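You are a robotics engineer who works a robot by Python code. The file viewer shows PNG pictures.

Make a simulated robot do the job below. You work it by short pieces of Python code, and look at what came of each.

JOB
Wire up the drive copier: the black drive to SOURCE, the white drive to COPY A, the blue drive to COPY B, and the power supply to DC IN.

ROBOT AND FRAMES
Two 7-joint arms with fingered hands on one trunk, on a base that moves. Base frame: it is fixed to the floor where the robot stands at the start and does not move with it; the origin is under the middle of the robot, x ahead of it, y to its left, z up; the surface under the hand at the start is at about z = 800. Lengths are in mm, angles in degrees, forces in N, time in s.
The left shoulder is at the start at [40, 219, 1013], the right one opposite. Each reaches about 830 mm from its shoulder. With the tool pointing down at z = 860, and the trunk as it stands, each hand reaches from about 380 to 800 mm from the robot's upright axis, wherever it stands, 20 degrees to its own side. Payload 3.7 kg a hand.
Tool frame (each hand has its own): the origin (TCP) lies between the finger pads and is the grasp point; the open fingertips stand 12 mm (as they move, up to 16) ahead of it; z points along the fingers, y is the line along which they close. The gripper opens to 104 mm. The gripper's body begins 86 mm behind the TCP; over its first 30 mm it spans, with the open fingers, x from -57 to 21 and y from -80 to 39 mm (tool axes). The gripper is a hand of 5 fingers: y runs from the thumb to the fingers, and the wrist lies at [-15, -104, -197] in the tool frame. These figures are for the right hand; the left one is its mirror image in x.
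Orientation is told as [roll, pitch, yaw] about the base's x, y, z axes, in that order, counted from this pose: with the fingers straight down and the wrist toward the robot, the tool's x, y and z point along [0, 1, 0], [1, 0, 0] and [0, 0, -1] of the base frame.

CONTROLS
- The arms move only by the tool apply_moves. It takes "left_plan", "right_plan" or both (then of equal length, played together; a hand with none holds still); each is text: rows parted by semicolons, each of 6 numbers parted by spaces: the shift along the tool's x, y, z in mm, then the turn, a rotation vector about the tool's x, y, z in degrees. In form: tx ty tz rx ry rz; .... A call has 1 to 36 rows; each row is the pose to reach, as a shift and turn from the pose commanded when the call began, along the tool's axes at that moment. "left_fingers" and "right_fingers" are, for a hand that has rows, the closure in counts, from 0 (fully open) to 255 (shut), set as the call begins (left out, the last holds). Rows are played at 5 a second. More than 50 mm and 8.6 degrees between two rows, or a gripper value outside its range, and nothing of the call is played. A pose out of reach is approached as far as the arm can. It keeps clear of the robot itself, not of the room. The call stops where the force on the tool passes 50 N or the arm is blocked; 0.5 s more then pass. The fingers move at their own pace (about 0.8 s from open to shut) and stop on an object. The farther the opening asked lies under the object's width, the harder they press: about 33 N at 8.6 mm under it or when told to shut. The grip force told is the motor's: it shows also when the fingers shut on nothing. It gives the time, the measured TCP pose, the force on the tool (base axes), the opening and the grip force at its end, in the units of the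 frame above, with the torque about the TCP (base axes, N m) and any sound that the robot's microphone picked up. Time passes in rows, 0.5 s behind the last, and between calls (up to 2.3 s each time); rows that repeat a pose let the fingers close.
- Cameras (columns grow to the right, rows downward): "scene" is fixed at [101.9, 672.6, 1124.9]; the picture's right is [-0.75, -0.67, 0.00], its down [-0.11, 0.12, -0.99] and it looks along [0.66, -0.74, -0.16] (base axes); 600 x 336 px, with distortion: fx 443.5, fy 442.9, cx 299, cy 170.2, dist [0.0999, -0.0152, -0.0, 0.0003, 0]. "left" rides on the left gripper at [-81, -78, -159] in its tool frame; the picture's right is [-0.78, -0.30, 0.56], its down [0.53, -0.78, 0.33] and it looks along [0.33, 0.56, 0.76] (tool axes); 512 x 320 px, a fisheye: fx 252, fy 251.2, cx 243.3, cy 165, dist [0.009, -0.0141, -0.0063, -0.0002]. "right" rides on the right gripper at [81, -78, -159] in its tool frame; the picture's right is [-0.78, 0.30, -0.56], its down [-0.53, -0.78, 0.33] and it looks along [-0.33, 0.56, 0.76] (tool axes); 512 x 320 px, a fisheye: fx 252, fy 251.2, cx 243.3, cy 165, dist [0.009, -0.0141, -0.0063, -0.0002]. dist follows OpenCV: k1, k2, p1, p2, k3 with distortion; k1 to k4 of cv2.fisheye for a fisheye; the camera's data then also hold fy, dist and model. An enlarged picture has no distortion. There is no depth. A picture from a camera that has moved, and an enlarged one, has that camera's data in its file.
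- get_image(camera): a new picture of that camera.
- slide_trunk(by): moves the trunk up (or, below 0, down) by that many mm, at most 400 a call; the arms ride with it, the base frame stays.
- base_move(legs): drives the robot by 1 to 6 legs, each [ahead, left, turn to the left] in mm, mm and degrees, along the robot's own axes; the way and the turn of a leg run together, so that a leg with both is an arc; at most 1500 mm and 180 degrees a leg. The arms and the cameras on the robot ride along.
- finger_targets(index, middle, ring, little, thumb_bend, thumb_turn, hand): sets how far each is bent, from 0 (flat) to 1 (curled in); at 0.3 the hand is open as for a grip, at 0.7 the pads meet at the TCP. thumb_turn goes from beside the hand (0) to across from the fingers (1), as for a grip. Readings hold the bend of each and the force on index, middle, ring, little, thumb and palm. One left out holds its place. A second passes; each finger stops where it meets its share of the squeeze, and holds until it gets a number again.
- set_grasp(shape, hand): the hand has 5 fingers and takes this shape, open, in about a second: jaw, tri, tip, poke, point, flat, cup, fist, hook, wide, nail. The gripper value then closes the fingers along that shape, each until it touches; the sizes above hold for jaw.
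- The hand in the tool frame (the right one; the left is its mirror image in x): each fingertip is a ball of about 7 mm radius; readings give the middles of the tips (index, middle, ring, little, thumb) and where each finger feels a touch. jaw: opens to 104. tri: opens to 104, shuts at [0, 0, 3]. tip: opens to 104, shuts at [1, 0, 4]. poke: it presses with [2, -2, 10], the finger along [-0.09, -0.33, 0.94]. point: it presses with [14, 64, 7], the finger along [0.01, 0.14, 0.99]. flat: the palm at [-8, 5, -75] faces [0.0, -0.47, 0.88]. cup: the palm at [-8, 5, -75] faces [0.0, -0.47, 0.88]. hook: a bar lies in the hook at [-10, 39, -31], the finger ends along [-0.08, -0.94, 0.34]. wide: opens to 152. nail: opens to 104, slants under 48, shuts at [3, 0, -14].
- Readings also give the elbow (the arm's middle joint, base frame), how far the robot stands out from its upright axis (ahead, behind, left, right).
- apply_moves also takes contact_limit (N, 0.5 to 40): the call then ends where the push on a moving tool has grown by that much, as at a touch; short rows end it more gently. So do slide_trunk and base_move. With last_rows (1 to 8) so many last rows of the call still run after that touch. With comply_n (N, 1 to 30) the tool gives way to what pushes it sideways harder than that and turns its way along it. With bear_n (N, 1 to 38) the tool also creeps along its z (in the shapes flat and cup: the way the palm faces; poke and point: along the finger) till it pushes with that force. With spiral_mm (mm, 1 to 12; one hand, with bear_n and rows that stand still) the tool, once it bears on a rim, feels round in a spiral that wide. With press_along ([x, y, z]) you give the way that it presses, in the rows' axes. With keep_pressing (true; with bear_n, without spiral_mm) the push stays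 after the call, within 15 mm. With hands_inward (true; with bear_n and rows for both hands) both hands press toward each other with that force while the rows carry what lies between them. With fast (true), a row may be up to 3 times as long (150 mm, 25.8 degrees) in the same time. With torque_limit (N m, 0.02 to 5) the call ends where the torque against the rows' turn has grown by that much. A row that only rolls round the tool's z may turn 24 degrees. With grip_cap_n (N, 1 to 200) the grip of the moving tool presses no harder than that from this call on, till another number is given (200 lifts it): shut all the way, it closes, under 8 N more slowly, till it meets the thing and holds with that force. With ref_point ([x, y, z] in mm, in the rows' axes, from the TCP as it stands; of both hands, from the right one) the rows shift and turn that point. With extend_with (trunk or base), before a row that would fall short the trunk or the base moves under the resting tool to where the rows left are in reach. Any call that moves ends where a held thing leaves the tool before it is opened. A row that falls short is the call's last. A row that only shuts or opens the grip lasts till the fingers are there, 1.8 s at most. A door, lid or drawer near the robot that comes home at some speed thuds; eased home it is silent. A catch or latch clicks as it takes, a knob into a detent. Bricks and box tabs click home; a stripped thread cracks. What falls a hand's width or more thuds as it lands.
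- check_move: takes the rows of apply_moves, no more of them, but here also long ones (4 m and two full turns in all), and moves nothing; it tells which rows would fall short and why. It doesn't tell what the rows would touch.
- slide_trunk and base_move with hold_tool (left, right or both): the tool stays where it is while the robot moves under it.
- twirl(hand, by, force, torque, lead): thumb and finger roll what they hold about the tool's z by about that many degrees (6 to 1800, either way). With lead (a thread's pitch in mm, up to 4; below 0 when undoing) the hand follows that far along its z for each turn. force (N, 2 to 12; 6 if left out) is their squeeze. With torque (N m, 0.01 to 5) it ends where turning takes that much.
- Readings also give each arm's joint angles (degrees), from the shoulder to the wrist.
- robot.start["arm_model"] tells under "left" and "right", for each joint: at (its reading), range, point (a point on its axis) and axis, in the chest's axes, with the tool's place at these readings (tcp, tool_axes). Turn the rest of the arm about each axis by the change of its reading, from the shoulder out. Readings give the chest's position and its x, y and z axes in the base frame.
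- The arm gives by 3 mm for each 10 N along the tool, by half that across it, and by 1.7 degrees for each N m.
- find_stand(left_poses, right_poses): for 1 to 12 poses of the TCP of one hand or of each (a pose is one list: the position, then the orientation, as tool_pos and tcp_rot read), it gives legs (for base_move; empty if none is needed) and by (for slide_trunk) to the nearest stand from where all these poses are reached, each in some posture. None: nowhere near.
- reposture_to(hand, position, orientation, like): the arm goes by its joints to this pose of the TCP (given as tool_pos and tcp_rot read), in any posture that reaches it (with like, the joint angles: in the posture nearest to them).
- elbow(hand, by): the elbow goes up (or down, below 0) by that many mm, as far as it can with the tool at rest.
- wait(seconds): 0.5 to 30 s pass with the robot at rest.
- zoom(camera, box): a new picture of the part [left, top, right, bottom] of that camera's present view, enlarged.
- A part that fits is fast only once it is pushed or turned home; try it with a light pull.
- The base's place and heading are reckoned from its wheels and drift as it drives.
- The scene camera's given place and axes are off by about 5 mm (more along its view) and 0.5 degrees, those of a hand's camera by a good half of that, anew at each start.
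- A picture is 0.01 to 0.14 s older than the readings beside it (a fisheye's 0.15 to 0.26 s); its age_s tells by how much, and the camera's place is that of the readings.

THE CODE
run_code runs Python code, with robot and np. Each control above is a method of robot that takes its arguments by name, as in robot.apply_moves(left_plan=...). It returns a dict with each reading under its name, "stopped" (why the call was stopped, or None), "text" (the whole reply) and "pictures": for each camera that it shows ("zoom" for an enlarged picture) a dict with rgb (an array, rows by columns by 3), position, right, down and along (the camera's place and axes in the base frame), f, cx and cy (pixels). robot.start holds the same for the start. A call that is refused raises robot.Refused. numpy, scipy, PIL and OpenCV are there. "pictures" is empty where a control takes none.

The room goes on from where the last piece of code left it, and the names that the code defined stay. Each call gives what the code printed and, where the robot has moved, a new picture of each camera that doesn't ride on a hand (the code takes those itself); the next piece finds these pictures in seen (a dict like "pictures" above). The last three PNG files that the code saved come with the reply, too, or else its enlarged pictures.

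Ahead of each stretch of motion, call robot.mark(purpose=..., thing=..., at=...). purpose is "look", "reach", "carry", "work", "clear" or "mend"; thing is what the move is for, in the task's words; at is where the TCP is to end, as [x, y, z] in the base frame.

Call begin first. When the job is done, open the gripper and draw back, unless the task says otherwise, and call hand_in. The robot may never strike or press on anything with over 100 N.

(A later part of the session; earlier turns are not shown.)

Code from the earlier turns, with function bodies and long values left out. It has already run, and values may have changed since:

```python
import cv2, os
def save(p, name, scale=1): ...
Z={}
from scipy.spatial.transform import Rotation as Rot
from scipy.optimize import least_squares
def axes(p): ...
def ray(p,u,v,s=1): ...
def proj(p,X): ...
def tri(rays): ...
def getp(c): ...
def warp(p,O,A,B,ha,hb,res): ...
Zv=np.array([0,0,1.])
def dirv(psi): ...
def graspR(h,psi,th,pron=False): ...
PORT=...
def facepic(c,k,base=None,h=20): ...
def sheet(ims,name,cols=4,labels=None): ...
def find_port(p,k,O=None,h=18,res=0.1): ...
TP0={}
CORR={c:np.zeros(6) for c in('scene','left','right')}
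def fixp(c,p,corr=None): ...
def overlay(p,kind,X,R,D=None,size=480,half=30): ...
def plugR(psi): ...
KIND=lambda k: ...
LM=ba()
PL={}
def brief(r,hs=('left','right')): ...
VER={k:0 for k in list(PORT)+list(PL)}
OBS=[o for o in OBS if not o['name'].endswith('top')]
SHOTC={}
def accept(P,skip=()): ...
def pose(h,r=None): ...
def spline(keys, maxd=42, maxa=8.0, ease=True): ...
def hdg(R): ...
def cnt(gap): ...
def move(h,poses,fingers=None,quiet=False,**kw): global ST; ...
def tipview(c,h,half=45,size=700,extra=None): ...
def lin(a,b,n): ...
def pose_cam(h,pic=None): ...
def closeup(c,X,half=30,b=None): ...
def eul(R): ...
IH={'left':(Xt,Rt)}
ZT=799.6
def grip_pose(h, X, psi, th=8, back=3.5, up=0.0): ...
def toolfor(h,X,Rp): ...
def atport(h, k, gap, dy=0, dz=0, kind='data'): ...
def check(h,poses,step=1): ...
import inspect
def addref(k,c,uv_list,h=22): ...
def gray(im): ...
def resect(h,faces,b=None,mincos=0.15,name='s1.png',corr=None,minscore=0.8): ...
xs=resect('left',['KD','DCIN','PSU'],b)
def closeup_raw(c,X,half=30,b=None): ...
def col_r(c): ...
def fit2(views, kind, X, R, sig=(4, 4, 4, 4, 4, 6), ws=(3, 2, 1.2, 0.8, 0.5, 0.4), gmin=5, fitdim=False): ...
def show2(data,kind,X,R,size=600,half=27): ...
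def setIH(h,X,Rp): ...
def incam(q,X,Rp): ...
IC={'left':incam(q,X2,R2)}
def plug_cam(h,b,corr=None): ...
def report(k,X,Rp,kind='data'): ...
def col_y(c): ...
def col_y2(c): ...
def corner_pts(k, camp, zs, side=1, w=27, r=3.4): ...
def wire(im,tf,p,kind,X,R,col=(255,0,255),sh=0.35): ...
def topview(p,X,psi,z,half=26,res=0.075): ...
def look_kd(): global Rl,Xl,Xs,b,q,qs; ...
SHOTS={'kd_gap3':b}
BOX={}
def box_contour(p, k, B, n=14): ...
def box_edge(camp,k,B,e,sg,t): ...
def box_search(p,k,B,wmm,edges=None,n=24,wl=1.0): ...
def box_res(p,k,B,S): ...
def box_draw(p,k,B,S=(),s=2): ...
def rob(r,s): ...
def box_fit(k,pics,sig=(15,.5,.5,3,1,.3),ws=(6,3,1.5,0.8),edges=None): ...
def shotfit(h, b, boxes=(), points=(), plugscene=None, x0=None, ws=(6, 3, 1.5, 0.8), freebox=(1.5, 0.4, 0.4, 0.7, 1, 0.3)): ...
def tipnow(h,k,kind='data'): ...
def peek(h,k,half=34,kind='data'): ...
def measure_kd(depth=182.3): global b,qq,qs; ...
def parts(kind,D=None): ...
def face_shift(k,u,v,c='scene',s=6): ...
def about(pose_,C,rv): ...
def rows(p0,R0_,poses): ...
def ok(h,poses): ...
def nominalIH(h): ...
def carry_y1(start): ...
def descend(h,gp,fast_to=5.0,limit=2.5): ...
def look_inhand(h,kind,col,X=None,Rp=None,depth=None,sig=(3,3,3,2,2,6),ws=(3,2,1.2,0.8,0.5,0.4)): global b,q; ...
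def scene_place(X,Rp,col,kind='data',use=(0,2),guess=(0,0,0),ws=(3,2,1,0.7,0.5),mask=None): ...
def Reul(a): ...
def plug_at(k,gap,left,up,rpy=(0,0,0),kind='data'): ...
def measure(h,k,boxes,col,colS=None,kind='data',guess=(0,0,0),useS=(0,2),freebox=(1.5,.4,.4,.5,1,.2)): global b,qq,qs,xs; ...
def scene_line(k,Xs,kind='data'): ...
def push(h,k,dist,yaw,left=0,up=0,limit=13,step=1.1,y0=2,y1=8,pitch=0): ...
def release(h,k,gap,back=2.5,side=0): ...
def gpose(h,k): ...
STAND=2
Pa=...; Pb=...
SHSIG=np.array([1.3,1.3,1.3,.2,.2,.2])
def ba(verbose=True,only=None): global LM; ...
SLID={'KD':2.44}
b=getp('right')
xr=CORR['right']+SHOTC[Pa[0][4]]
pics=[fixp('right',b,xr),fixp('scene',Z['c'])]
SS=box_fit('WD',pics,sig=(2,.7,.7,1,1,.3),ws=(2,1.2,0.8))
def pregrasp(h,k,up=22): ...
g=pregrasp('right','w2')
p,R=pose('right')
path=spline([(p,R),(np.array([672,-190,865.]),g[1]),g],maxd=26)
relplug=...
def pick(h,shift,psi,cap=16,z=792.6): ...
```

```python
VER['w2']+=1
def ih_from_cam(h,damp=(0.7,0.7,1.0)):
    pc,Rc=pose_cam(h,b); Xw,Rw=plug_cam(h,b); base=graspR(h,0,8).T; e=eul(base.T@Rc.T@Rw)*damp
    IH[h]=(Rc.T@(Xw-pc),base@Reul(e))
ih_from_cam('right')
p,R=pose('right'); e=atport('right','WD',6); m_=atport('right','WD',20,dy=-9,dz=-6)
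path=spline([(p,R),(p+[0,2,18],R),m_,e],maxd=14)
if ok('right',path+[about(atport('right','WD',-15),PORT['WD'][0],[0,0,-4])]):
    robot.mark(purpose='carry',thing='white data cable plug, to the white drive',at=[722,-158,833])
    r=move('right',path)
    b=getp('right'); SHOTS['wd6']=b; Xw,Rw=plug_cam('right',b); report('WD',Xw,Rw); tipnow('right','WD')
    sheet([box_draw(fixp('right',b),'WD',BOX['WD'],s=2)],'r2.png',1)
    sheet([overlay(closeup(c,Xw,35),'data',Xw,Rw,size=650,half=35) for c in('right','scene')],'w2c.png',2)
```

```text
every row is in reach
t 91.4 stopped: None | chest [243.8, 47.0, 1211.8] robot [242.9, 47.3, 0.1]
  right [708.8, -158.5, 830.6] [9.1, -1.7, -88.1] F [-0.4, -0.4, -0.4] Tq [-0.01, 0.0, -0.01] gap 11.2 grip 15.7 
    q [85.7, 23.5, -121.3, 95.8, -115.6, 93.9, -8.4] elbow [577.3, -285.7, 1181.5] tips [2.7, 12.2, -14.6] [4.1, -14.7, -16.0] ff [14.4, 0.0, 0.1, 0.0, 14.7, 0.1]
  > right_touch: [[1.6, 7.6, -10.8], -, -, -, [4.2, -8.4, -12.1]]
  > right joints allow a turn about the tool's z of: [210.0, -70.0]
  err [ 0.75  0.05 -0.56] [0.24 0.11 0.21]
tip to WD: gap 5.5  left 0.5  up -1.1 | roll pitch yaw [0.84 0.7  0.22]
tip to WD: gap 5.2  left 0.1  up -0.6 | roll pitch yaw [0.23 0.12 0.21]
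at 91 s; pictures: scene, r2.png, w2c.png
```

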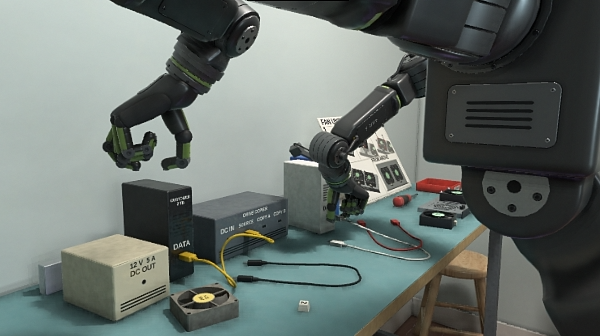

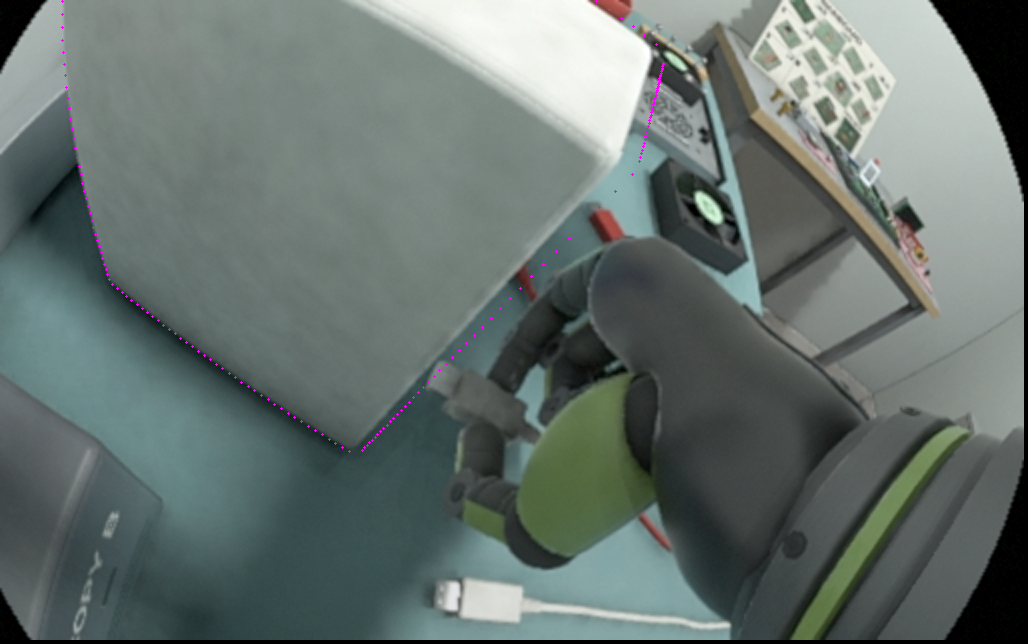

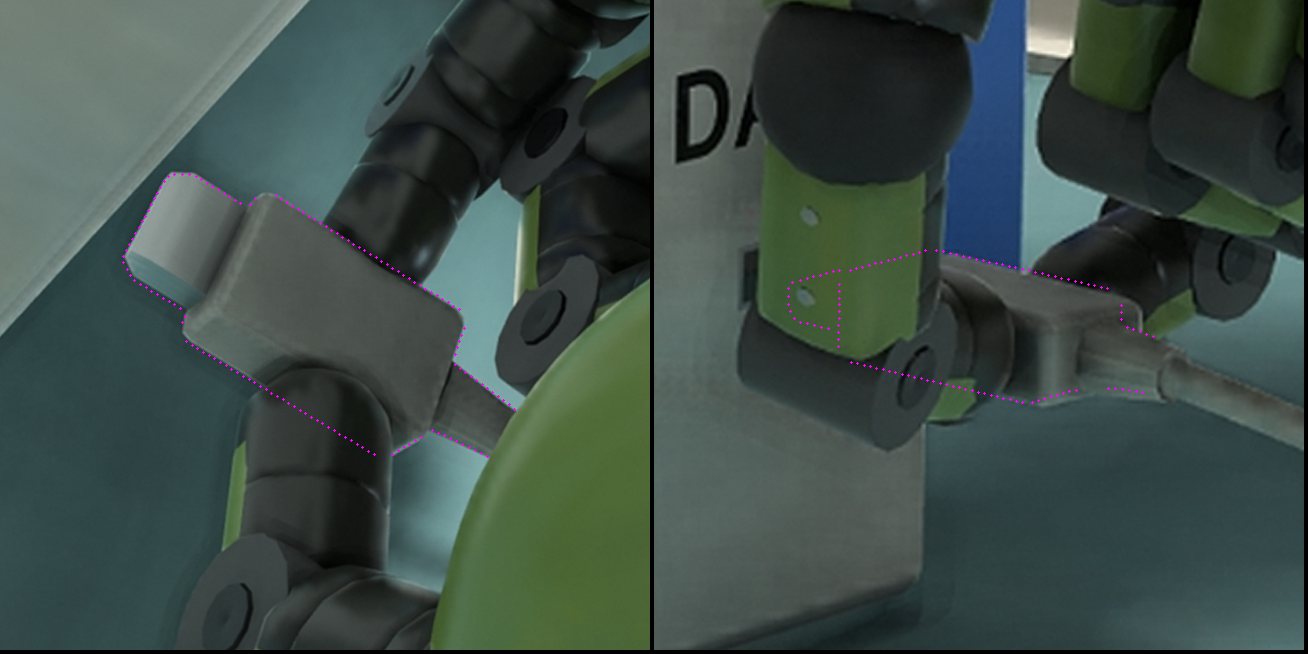

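```python
def port_point(h,b,k,x=None,hh=18):
    p=facepic(h,k,b); uv,sc,off=find_port(fixp(h,p,x),k,h=hh); print('port',k,round(sc,2),np.round(off,1))
    return [(PORT[k][0],axes(p)@ray(p,*uv)[1],0.2)] if sc>0.7 else []
def plug_point(h,b,k,x=None,col=None,ws=(4,2.5,1.5,0.8,0.5)):
    X,Rp=PL[k]; X=np.r_[X[:2],ZT+5]; raw=closeup_raw(h,X,32,b); q_=fixp(h,raw,x)
    X1,R1,data=fit2([(q_,(0,1,2),col,1,None)],KIND(k),X,Rp,sig=(6,6,.05,.3,.3,3),ws=ws)
    v=axes(q_)@(X1-q_['position']); return [(X,v/np.linalg.norm(v),0.35)],show2(data,KIND(k),X1,R1,size=400)
def moved(k):
    X,Rp=PL[k]; a=warp(fixp('scene',TP0['scene',k]),X,[1,0,0],[0,1,0],12,12,0.25)[0]
    p0_=fixp('scene',TP0['scene',k]); M=axes(p0_); t=gray(warp(p0_,X,M[0],M[1],20,9,0.15)[0]); im=gray(warp(closeup('scene',X,40),X,M[0],M[1],28,15,0.15)[0])
    s=cv2.matchTemplate(im,t,cv2.TM_CCOEFF_NORMED); r_,c_=np.unravel_index(s.argmax(),s.shape); print(k,'moved in scene view',round(c_*.15-8,2),round(r_*.15-6,2),round(float(s.max()),2))
moved('w1'); moved('r2'); moved('r1')
EW=[(2,-1,1),(2,1,1),(1,-1,1),(0,-1,1)]
x1,SS,dB=shotfit('right',b,[('WD',EW)],ws=(7,4,2,1),freebox=(1,.7,.7,.7,1,.5)); report('WD',*plug_cam('right',b,x1))
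pw,ims=plug_point('right',b,'w1',x1); pts_=port_point('right',b,'CPB',x1)+pw
x2,SS,dB=shotfit('right',b,[('WD',EW)],pts_,x0=x1,ws=(2,1),freebox=(1,.7,.7,.7,1,.5)); Xn,Rn=plug_cam('right',b,x2); report('WD',Xn,Rn)
qq=fixp('right',closeup_raw('right',Xn,34,b),x2)
Xl,Rl,data=fit2([(qq,(0,1,2),None,1,None)],'data',Xn,Rn,sig=(2,2,2,2,2,5),ws=(1.5,1,0.7,0.5)); report('WD',Xl,Rl); ims=show2(data,'data',Xl,Rl)+ims
qs=closeup('scene',Xl,35); u0=proj(qs,Xl-Rl[:,0]*4)[0]
mk=lambda uv,part:uv[:,0]>u0
Xs,_,data=fit2([(qs,(0,2),None,1,mk)],'data',Xl,Rl,sig=(3,3,3,.1,.1,.1),ws=(2,1.2,0.7,0.5)); scene_line('WD',Xs); ims+=show2(data,'data',Xs,Rl)
sheet(ims,'w2d.png',3); sheet([box_draw(fixp('right',b,x2),'WD',BOX['WD']+dB,SS[0],s=2)],'r3.png',1)
```

```text
w1 moved in scene view 0.1 0.0 0.91
r2 moved in scene view -0.05 0.0 0.88
r1 moved in scene view 0.1 -4.65 0.62
shot [ 1.99  1.56 -1.22  0.07  0.07 -0.06] +- [0.85 0.85 1.06 0.3  0.24 0.3 ] box [-0.16 -0.03  0.06 -0.09  0.    0.08] [(69, 0.07)] points [] scene []
tip to WD: gap 7.9  left 1.4  up 0.2 | roll pitch yaw [0.75 0.76 0.26]
fit [666.54 -97.98 804.61] [-0.66 -0.27 12.64] [(130, 0.14)] +- [0.05 0.03 0.05 0.28 0.25 0.11] 
port CPB 0.84 [-0.6  4.2]
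shot [ 1.49  2.03 -1.24  0.08  0.05  0.32] +- [0.6  0.67 0.47 0.21 0.21 0.1 ] box [ 0.2  -0.14 -0.02 -0.17  0.    0.16] [(69, 0.14)] points [0.4, 1.0] scene []
tip to WD: gap 7.5  left 1.9  up -0.2 | roll pitch yaw [ 0.69  0.51 -0.03]
fit [ 710.62 -155.03  844.63] [ 3.14 -0.64 -3.  ] [(124, 0.04)] +- [0.08 0.21 0.35 1.21 0.7  0.44] 
tip to WD: gap 7.4  left 1.7  up 0.1 | roll pitch yaw [ 3.14 -0.64 -0.14]
fit [ 710.09 -156.46  843.99] [ 3.16 -0.62 -3.  ] [(44, 0.05)] +- [1.63 2.13 0.63 0.1  0.1  0.1 ] 
scene: if the body is centred sideways, gap 7.6, body up -0.9 (gap grows 0.82 per mm left)
at 91 s; pictures: w2d.png, r3.png
```

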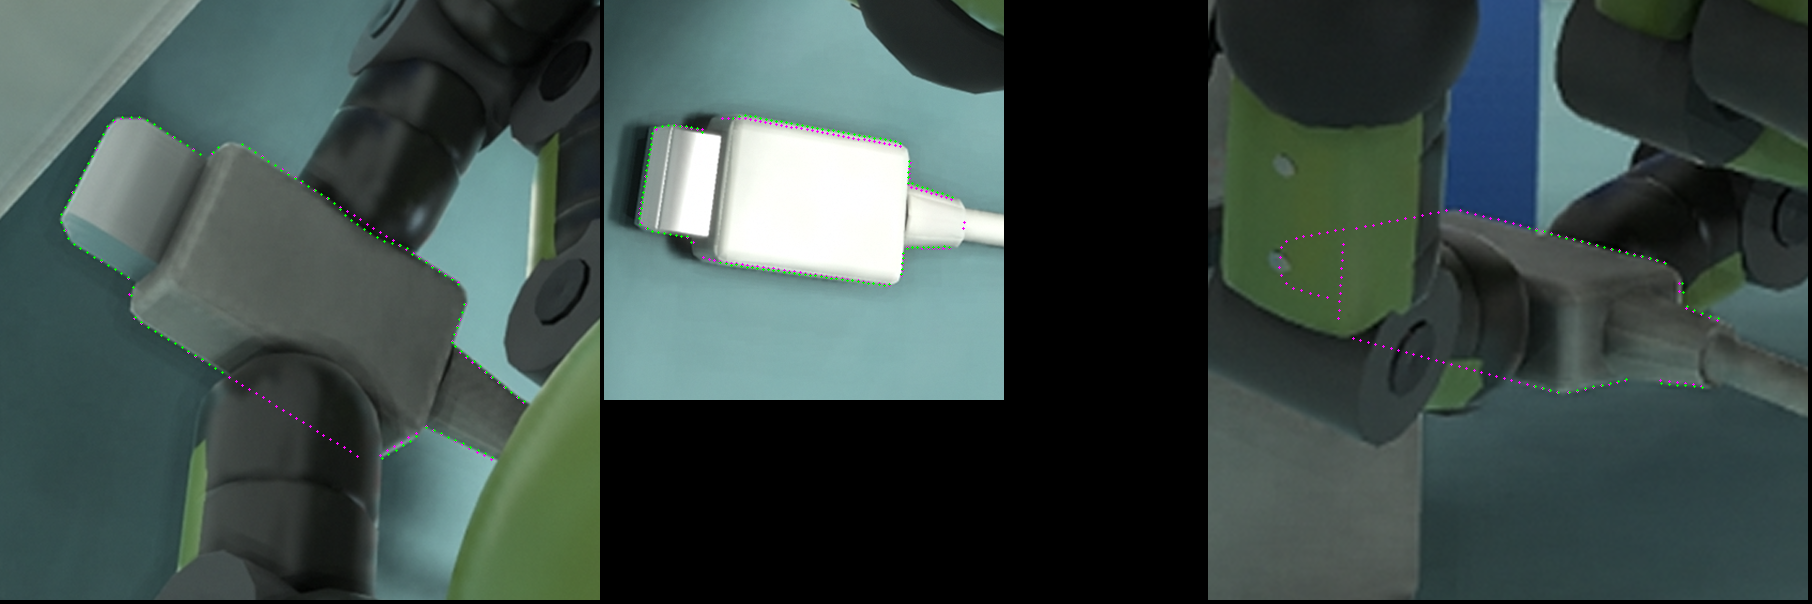

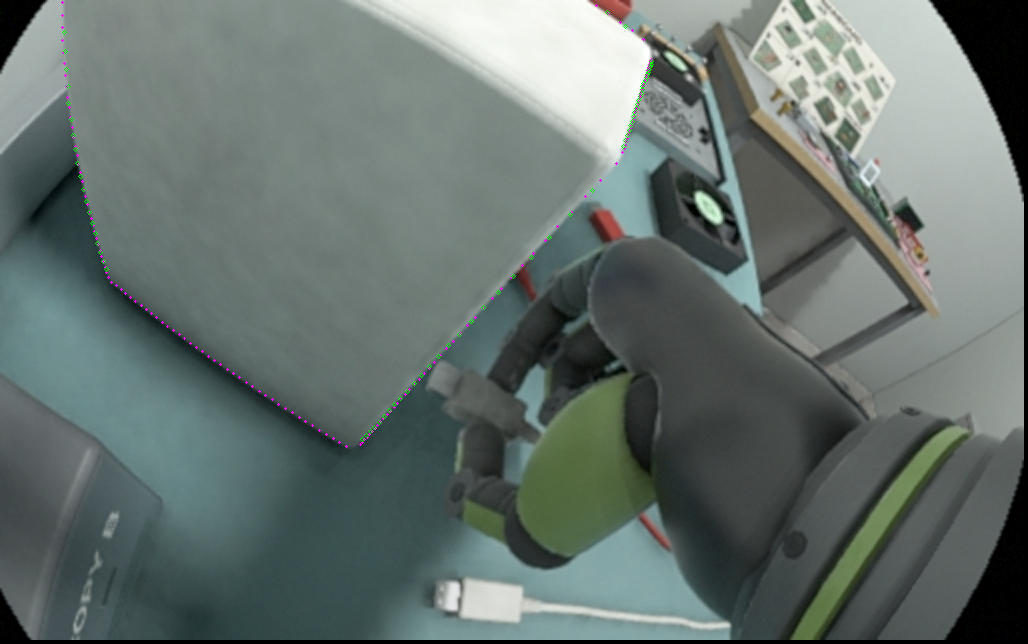

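```python
IC['right']=incam(qq,Xl,Rl)
def insert(h,k,gap0,limit,yaw,end=-15,kind='data',step=1.1,ya=-3.5,yb=-10):
    gs=list(np.arange(gap0-1.5,1.5,-2.0))+list(np.arange(0.8,end-0.01,-step)); O=PORT[k][0]
    path=[about(atport(h,k,g,kind=kind),O,Zv*yaw*np.clip((g-ya)/(yb-ya),0,1)) for g in gs]
    path[0]=lin(pose(h),path[0],[0.7])[0]
    r=move(h,path+[path[-1]],contact_limit=limit); tipnow(h,k,kind); return r
setIH('right',*plug_at('WD',7.8,0.9,-0.4,(2,-0.3,0)))
robot.mark(purpose='work',thing='white data cable plug into the white drive',at=[724,-158,832])
r=insert('right','WD',7.8,7,-3)
print('drive print shift',face_shift('WD',-13,104),face_shift('WD',0,96))
BW=[('WD',EW)]
def measure2(h,k,boxes,col=None,kind='data',ports=(),plugs=(),scene=True,rear=4,useS=(0,2),colS=None,guess=(0,0,0),freebox=(1,.5,.5,.5,1,.3),use=(0,2)):
    global b,qq,qs,xs,Xs
    b=getp(h); SHOTS[f'{k}{len(SHOTS)}']=b
    xs,SS,dB=shotfit(h,b,boxes,ws=(7,4,2,1),freebox=freebox); P=[]; ims2=[]
    for k2 in ports: P+=port_point(h,b,k2,xs)
    for k2 in plugs: a,im=plug_point(h,b,k2,xs); P+=a; ims2+=im
    if P: xs,SS,dB=shotfit(h,b,boxes,P,x0=xs,ws=(2,1),freebox=freebox)
    Xn,Rn=plug_cam(h,b,xs); qq=fixp(h,closeup_raw(h,Xn,34,b),xs)
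    Xl,Rl,data=fit2([(qq,use,col,1,None)],kind,Xn,Rn,sig=(2,2,0.3,1,1,5),ws=(3,2,1.2,0.7,0.5)); print('hand camera: ',end=''); report(k,Xl,Rl,kind)
    c,Rc=incam(qq,Xl,Rl); print('moved in the fingers (plug axes)',Rc.T@(c-IC[h][0]),eul(IC[h][1].T@Rc)); ims=show2(data,kind,Xl,Rl)
    qs=closeup('scene',Xl,35)
    if scene:
        u0=proj(qs,Xl-Rl[:,0]*rear)[0]
        Xs,_,data=fit2([(qs,useS,colS,1,lambda uv,part:uv[:,0]>u0)],kind,Xl+guess,Rl,sig=(3,3,3,.1,.1,.1),ws=(2.5,1.5,1,0.7,0.5)); scene_line(k,Xs,kind); ims+=show2(data,kind,Xs,Rl)
    else: ims.append(overlay(qs,kind,Xl,Rl,size=600,half=27))
    sheet(ims+ims2,f'm{len(SHOTS)}.png',3); return Xl,Rl
Xl,Rl=measure2('right','WD',BW)
```

```text
in hand [  3.63  -2.16 -13.32]
t 94.6 stopped: stopped in row 13 (right hand): the force on the tool changed by as much as was asked; the commanded pose now lies on the row's line, as far along as the tool got | chest [243.5, 46.8, 1211.8] robot [242.9, 47.3, 0.1]
  right [721.6, -160.5, 832.5] [8.6, -3.9, -90.6] F [-2.5, -0.5, -1.2] Tq [0.03, -0.02, -0.01] gap 10.8 grip 15.9 
    q [85.1, 21.1, -120.9, 90.4, -113.7, 95.4, -10.0] elbow [581.1, -272.0, 1176.4] tips [2.4, 11.7, -12.9] [1.1, -14.4, -15.6] ff [13.8, 0.0, 0.0, 0.1, 14.3, 0.0]
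  > right_touch: [[2.5, 8.7, -12.2], -, -, -, [3.4, -8.8, -12.6]]
  > right joints allow a turn about the tool's z of: [210.0, -80.0]
  > stopped in row 13 (right hand): the force on the tool changed by as much as was asked; the commanded pose now lies on the row's line, as far along as the tool got
  err [-9.3  -0.02  1.27] [-0.23  0.04  0.48]
tip to WD: gap -5.3  left -1.0  up 1.3 | roll pitch yaw [-0.23  0.01 -2.52]
drive print shift (np.float64(-3.6), np.float64(-6.0), 0.28) (np.float64(-5.85), np.float64(0.45), 0.24)
shot [ 1.87  0.88 -0.64 -0.07  0.22 -0.12] +- [0.9  0.71 0.89 0.29 0.26 0.34] box [-0.01 -0.01  0.01 -0.04 -0.    0.01] [(73, 0.08)] points [] scene []
fit [ 721.6  -157.21  845.19] [ 1.49 -0.41 -1.63] [(64, 0.07)] +- [0.15 0.18 0.28 0.93 0.86 0.58] 
hand camera: tip to WD: gap -3.6  left 0.6  up 0.6 | roll pitch yaw [ 1.49 -0.41  1.22]
moved in the fingers (plug axes) [-1.63  0.12 -0.24] [ 0.27 -0.39  3.62]
fit [ 720.59 -157.16  843.9 ] [ 1.49 -0.46 -1.66] [(43, 0.1)] +- [1.63 2.15 0.69 0.1  0.1  0.1 ] 
scene: if the body is centred sideways, gap -2.8, body up -0.9 (gap grows 0.83 per mm left)
at 95 s; pictures: scene, m13.png
```

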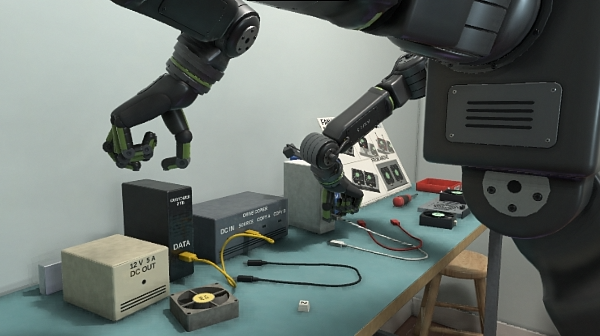

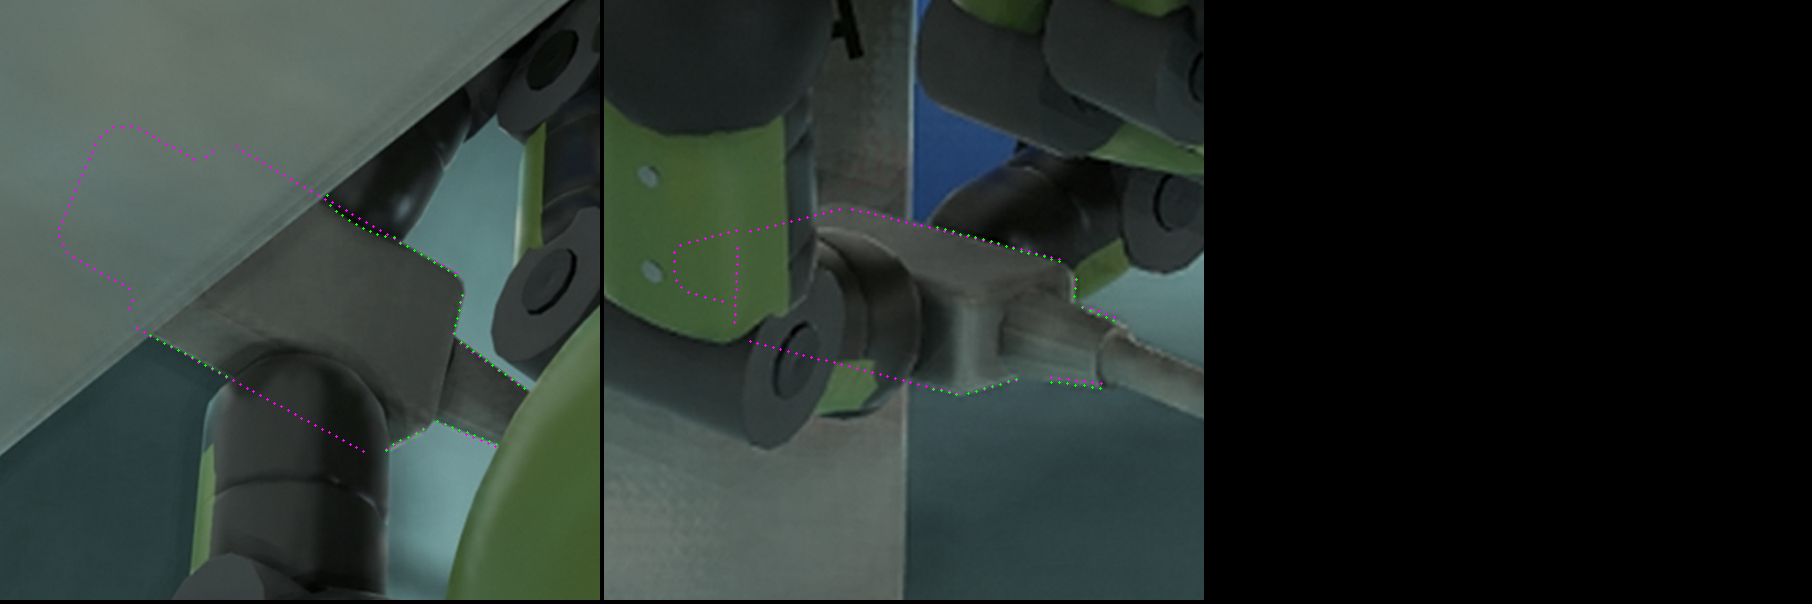

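```python
def box_shift(k,ref,edges):
    # slide of a device along its socket's axis, from its outline in the scene camera
    O0=PORT[k][0].copy(); d=dirv(PORT[k][1]); out=[]
    Xc=O0+d*BOX[k][0]+Zv*60; now=closeup('scene',Xc,75)
    for p in(fixp('scene',ref),now):
        s=0
        for w in(6,2,1):
            PORT[k][0]=O0+d*s; S=box_search(p,k,BOX[k],w,edges)
            def f(x): PORT[k][0]=O0+d*x[0]; return rob(box_res(p,k,BOX[k],S),w/3)
            s=least_squares(f,[s]).x[0]
        out.append(s)
    PORT[k][0]=O0; print(k,'slid by %.1f mm'%(out[1]-out[0])); return out[1]-out[0]
box_shift('WD',Z['c'],[(2,1,1)])
r=push('right','WD',11,-2.5,left=0,up=0.4,limit=9,y0=0.5,y1=6)
s=box_shift('WD',Z['c'],[(2,1,1)])
PORT['WD'][0]=LM['WD.0']+dirv(PORT['WD'][1])*s; SLID['WD']=s
Xl,Rl=measure2('right','WD',BW)
```

```text
WD slid by -0.1 mm
t 97.0 stopped: None | chest [243.0, 46.4, 1211.6] robot [242.9, 47.3, 0.1]
  right [729.8, -159.8, 832.9] [8.6, -3.9, -92.9] F [-8.7, -0.6, 0.4] Tq [0.02, -0.1, -0.01] gap 10.8 grip 16.4 
    q [84.6, 20.0, -120.1, 86.7, -112.3, 95.6, -10.6] elbow [584.5, -266.3, 1177.2] tips [3.0, 12.1, -14.5] [1.1, -14.4, -15.6] ff [17.3, 0.0, 0.1, 0.0, 15.0, 0.0]
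  > right_touch: [[2.8, 7.9, -13.0], -, -, -, [2.3, -9.0, -12.8]]
  > right joints allow a turn about the tool's z of: [210.0, -90.0]
  err [-2.71  0.42  0.  ] [-0.  -0.   0.2]
WD slid by 6.4 mm
shot [ 1.34  1.15  0.23 -0.07  0.18 -0.16] +- [0.92 0.71 0.88 0.29 0.26 0.35] box [ 0.11 -0.05 -0.03  0.   -0.    0.  ] [(73, 0.09)] points [] scene []
fit [ 729.02 -157.18  846.29] [ 0.69 -0.08 -1.18] [(52, 0.07)] +- [0.16 0.19 0.28 0.96 0.89 0.58] 
hand camera: tip to WD: gap -4.7  left 1.2  up 1.5 | roll pitch yaw [ 0.69 -0.08  1.68]
moved in the fingers (plug axes) [-2.49 -0.07 -0.08] [-0.49  0.09  6.48]
fit [ 727.45 -155.91  845.56] [ 0.66 -0.1  -1.18] [(43, 0.07)] +- [1.66 2.19 0.71 0.1  0.1  0.1 ] 
scene: if the body is centred sideways, gap -4.5, body up 0.2 (gap grows 0.84 per mm left)
at 97 s; pictures: scene, m14.png
```

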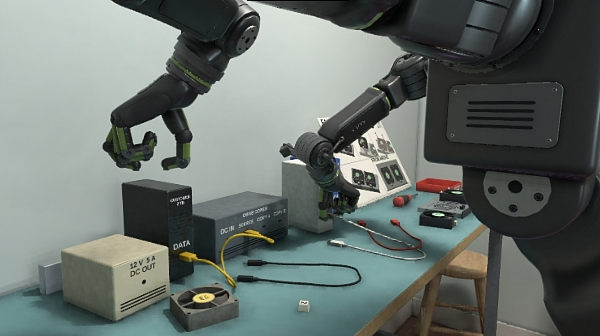

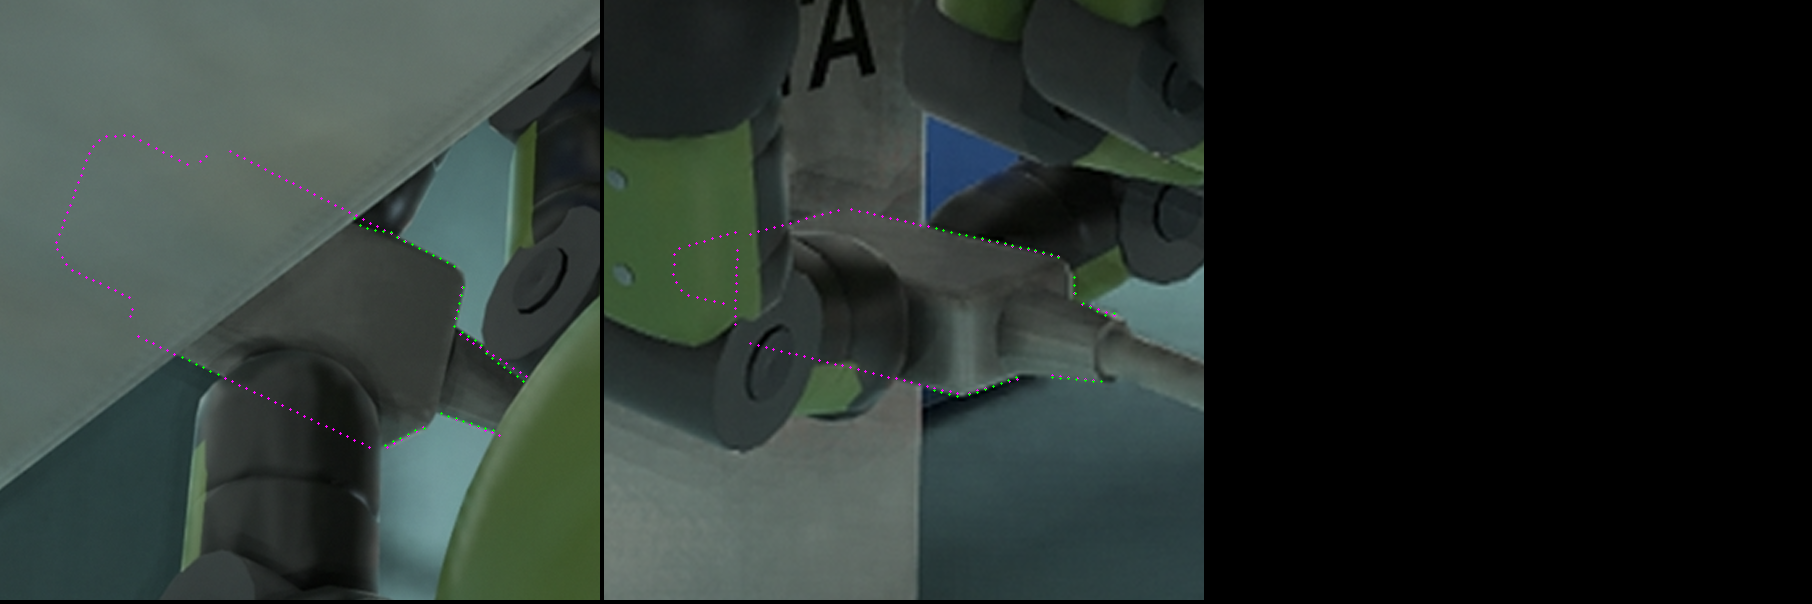

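```python
p,R=pose('right'); O=PORT['WD'][0]; d=dirv(PORT['WD'][1])
path=[]
for a,s_ in((-0.8,0.2),(-1.6,0.5),(-2.4,0.8),(-3.2,1.1),(-4,1.4),(-4,1.6),(-4,1.6)):
    pp,RR=about((p,R),O,[0,0,a]); path.append((pp+d*s_,RR))
r=move('right',path,contact_limit=6)
PORT['WD'][0]=LM['WD.0'].copy(); s=box_shift('WD',Z['c'],[(2,1,1)]) if False else None
def slid(k,ref,edges):
    PORT[k][0]=LM[k+'.0']+dirv(PORT[k][1])*SLID.get(k,0); O0=PORT[k][0].copy(); d=dirv(PORT[k][1]); out=[]
    now=closeup('scene',O0+d*BOX[k][0]+Zv*60,75)
    for p,s in((fixp('scene',ref),-SLID.get(k,0)),(now,0)):
        for w in(6,2,1):
            PORT[k][0]=O0+d*s; S=box_search(p,k,BOX[k],w,edges)
            def f(x): PORT[k][0]=O0+d*x[0]; return rob(box_res(p,k,BOX[k],S),w/3)
            s=least_squares(f,[s]).x[0]
        out.append(s)
    SLID[k]=out[1]-out[0]; PORT[k][0]=LM[k+'.0']+d*SLID[k]; print(k,'slid in all by %.1f mm'%SLID[k])
slid('WD',Z['c'],[(2,1,1)])
Xl,Rl=measure2('right','WD',BW)
```

```text
t 98.6 stopped: None | chest [242.8, 46.4, 1211.6] robot [242.9, 47.3, 0.1]
  right [730.6, -156.3, 831.7] [8.5, -3.8, -96.5] F [-7.9, -0.8, 0.2] Tq [0.04, -0.11, 0.03] gap 10.8 grip 15.7 
    q [84.0, 19.1, -118.9, 83.9, -110.2, 96.7, -9.7] elbow [583.2, -261.8, 1172.6] tips [3.0, 12.1, -14.5] [1.7, -14.9, -15.4] ff [17.5, 0.1, 0.0, 0.0, 14.2, 0.1]
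  > right_touch: [[3.2, 8.2, -12.9], -, -, -, [2.1, -8.7, -13.4]]
  > right joints allow a turn about the tool's z of: [210.0, -90.0]
  err [-0.76  2.38 -1.2 ] [0.11 0.09 0.39]
WD slid in all by 7.5 mm
shot [ 2.37  0.14  0.28 -0.03  0.22 -0.08] +- [0.89 0.7  0.88 0.28 0.25 0.35] box [ 0.17 -0.   -0.02 -0.03 -0.    0.  ] [(73, 0.08)] points [] scene []
fit [ 730.55 -155.6   846.18] [ 0.92  0.05 -4.93] [(41, 0.05)] +- [0.16 0.2  0.28 0.96 0.89 0.59] 
hand camera: tip to WD: gap -5.0  left 1.4  up 1.4 | roll pitch yaw [ 0.92  0.05 -2.07]
moved in the fingers (plug axes) [-2.46 -0.01 -0.04] [-0.44 -0.11  6.33]
fit [ 728.49 -153.77  845.6 ] [ 0.87  0.01 -4.94] [(41, 0.08)] +- [1.82 2.08 0.7  0.1  0.1  0.1 ] 
scene: if the body is centred sideways, gap -6.2, body up -0.6 (gap grows 0.85 per mm left)
at 99 s; pictures: scene, m15.png
```

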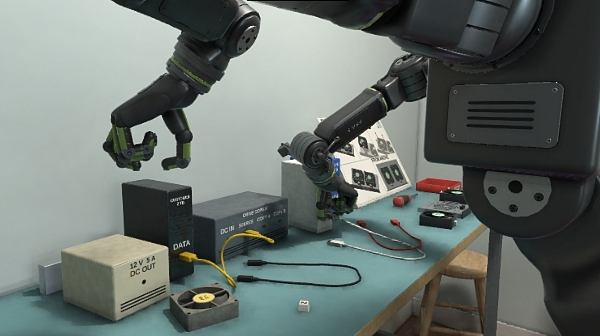

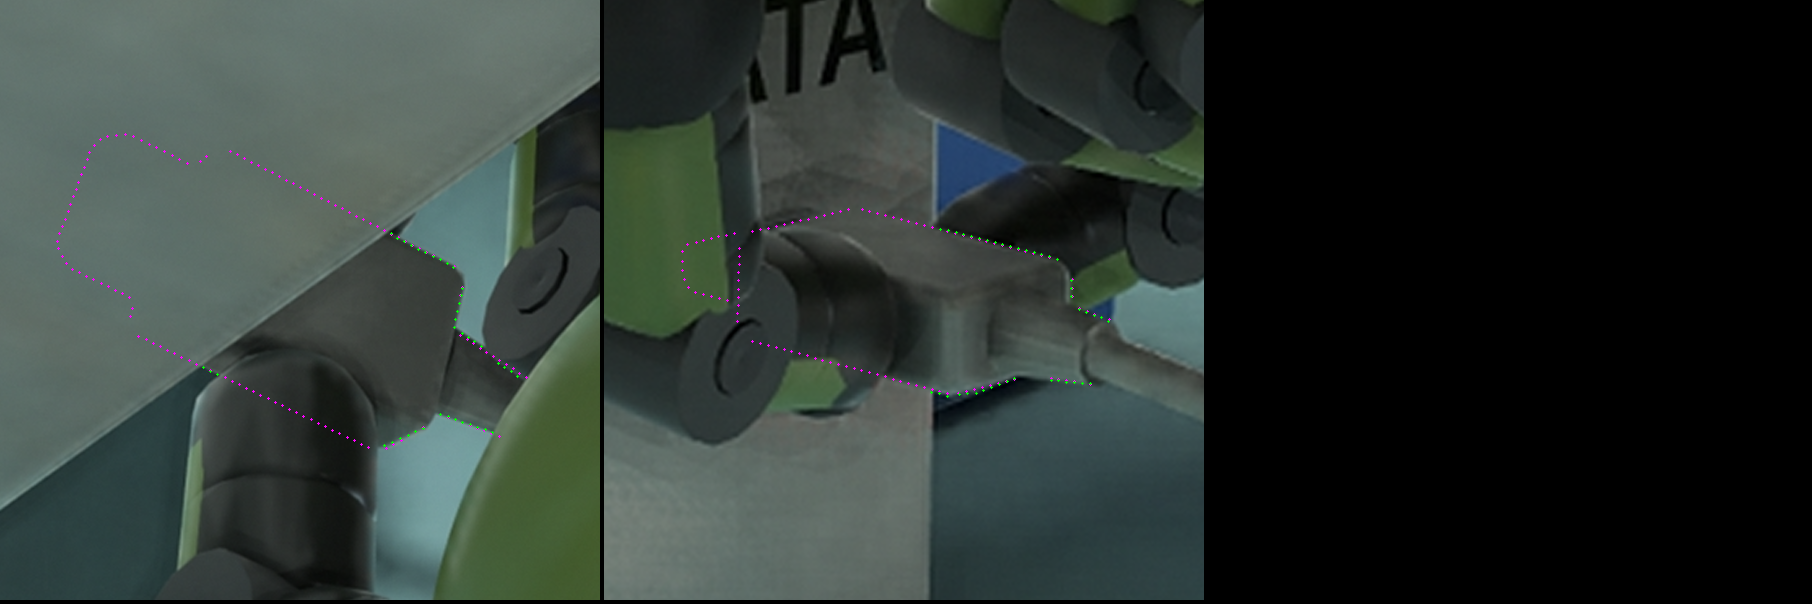

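```python
p,R=pose('right'); O=PORT['WD'][0]
path=[]
for a,ro,s_ in((1,1,0.3),(2,2,1.2),(3,2,4),(3.5,2,5),(3.5,2,5),(3.5,2,5)):
    pp,RR=about((p,R),O,Zv*a+d*ro); path.append((pp+d*s_,RR))
r=move('right',path)
slid('WD',Z['c'],[(2,1,1)])
Xl,Rl=measure2('right','WD',BW)
```

```text
t 100.0 stopped: None | chest [242.7, 46.5, 1211.6] robot [242.9, 47.3, 0.1]
  right [735.9, -157.8, 831.7] [8.5, -2.0, -93.6] F [-8.9, -0.1, -0.6] Tq [0.03, -0.1, 0.01] gap 10.8 grip 16.2 
    q [84.6, 20.5, -119.1, 85.4, -111.8, 94.3, -11.8] elbow [583.0, -267.9, 1172.3] tips [3.0, 12.1, -14.5] [1.7, -14.9, -15.4] ff [15.9, 0.1, 0.0, 0.0, 14.2, 0.0]
  > left_mean force: [-0.03, 0.07, -0.01]
  > right_mean force: [-8.13, -0.29, -0.21]
  > right_touch: [[2.4, 8.2, -13.6], -, -, -, [3.3, -9.3, -14.2]]
  > right joints allow a turn about the tool's z of: [200.0, -90.0]
  > heard: snap
  err [ 0.41 -0.64 -0.04] [-0.2  -0.05 -0.6 ]
WD slid in all by 8.5 mm
shot [ 1.83 -1.43 -0.34 -0.01  0.2  -0.1 ] +- [0.91 0.68 0.86 0.27 0.25 0.36] box [ 0.11  0.04 -0.02 -0.07 -0.   -0.  ] [(75, 0.07)] points [] scene []
fit [ 735.37 -156.47  846.25] [ 2.59  0.12 -3.45] [(33, 0.08)] +- [0.16 0.25 0.29 0.97 0.93 0.64] 
hand camera: tip to WD: gap -8.8  left 1.3  up 1.4 | roll pitch yaw [ 2.59  0.12 -0.59]
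moved in the fingers (plug axes) [-2.36 -0.1  -0.02] [-0.39 -0.03  4.8 ]
fit [ 733.74 -154.83  845.5 ] [ 2.55  0.08 -3.46] [(41, 0.09)] +- [1.77 2.13 0.63 0.1  0.1  0.1 ] 
scene: if the body is centred sideways, gap -9.8, body up -0.4 (gap grows 0.85 per mm left)
at 100 s; pictures: scene, m16.png
```

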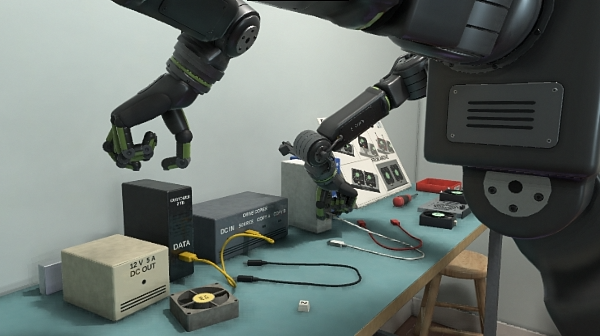

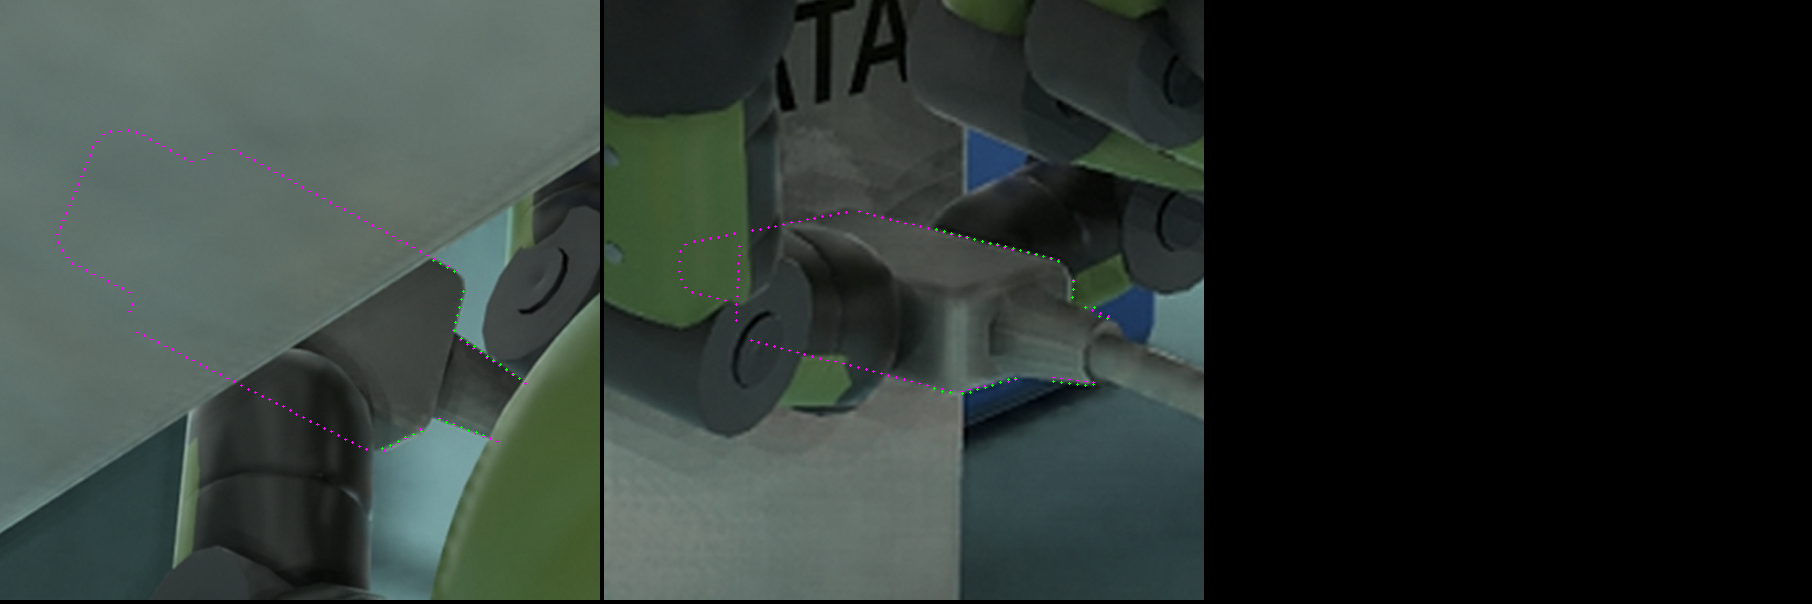

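```python
VER['WD']+=1
robot.mark(purpose='clear',thing='white data cable plug in the white drive',at=[718,-150,862])
r=release('right','WD',27,back=4); brief(r,('right',))
moved('w1')
p,R=pose('right'); g=pregrasp('right','w1')
path=spline([(p,R),(p-d*9+Zv*24,R),(np.array([690,-120,858.]),graspR('right',7,8)),g],maxd=22)
if r['right_finger_gap']>23 and ok('right',path):
    robot.mark(purpose='reach',thing='other white data cable plug, for COPY A',at=[665,-98,793])
    r=move('right',path)
    shift,psi,ims=relplug('right','w1'); sheet(ims+[tipview('scene','right',half=40,size=600,extra=[('data',)+PL['w1']])],'w1a.png',2); save(b,'r4.png',2)
```

```text
t 101.3 stopped: None | chest [243.7, 47.2, 1212.9] robot [243.0, 47.3, 0.1]
  right [734.2, -159.6, 832.7] [8.6, -2.0, -93.7] F [0.8, -0.6, -0.5] Tq [-0.04, 0.0, 0.0] gap 27.4 grip 0.0 
    q [84.8, 21.0, -119.2, 86.4, -112.0, 94.5, -11.2] elbow [582.9, -269.5, 1174.5] tips [2.3, 21.1, -13.4] [1.5, -22.3, -14.5] ff [0.0, 0.1, 0.0, 0.1, 0.0, 0.0]
  > right joints allow a turn about the tool's z of: [200.0, -90.0]
w1 moved in scene view -0.2 -0.15 0.99
every row is in reach
t 103.3 stopped: None | chest [243.4, 47.4, 1212.9] robot [242.9, 47.3, 0.1]
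  right [664.4, -98.9, 815.4] [8.0, -0.1, -77.2] F [0.5, 0.6, 0.1] Tq [-0.01, 0.01, -0.04] gap 27.3 grip 0.1 
    q [82.9, 18.0, -121.9, 102.8, -119.4, 94.5, -5.4] elbow [586.3, -254.0, 1166.9] tips [2.3, 21.1, -13.4] [1.5, -22.3, -14.5] ff [0.0, 0.0, 0.0, 0.1, 0.1, 0.1]
  > right joints allow a turn about the tool's z of: [220.0, -60.0]
  err [-0.66  0.12  0.98] [-0.1  -0.02  0.2 ]
fit [668.04 -96.79 803.46] [ 0.03 -0.   12.84] [(120, 0.03)] +- [0.04 0.03 0.05 0.29 0.28 0.17] 
camera asks for a shift of [0.73 0.85] | map asks [ 0.66 -0.12] | heading 12.8 | reading [664.4 -98.9 815.4] camera [664.28 -99.35 813.13]
at 103 s; pictures: scene, w1a.png, r4.png
```

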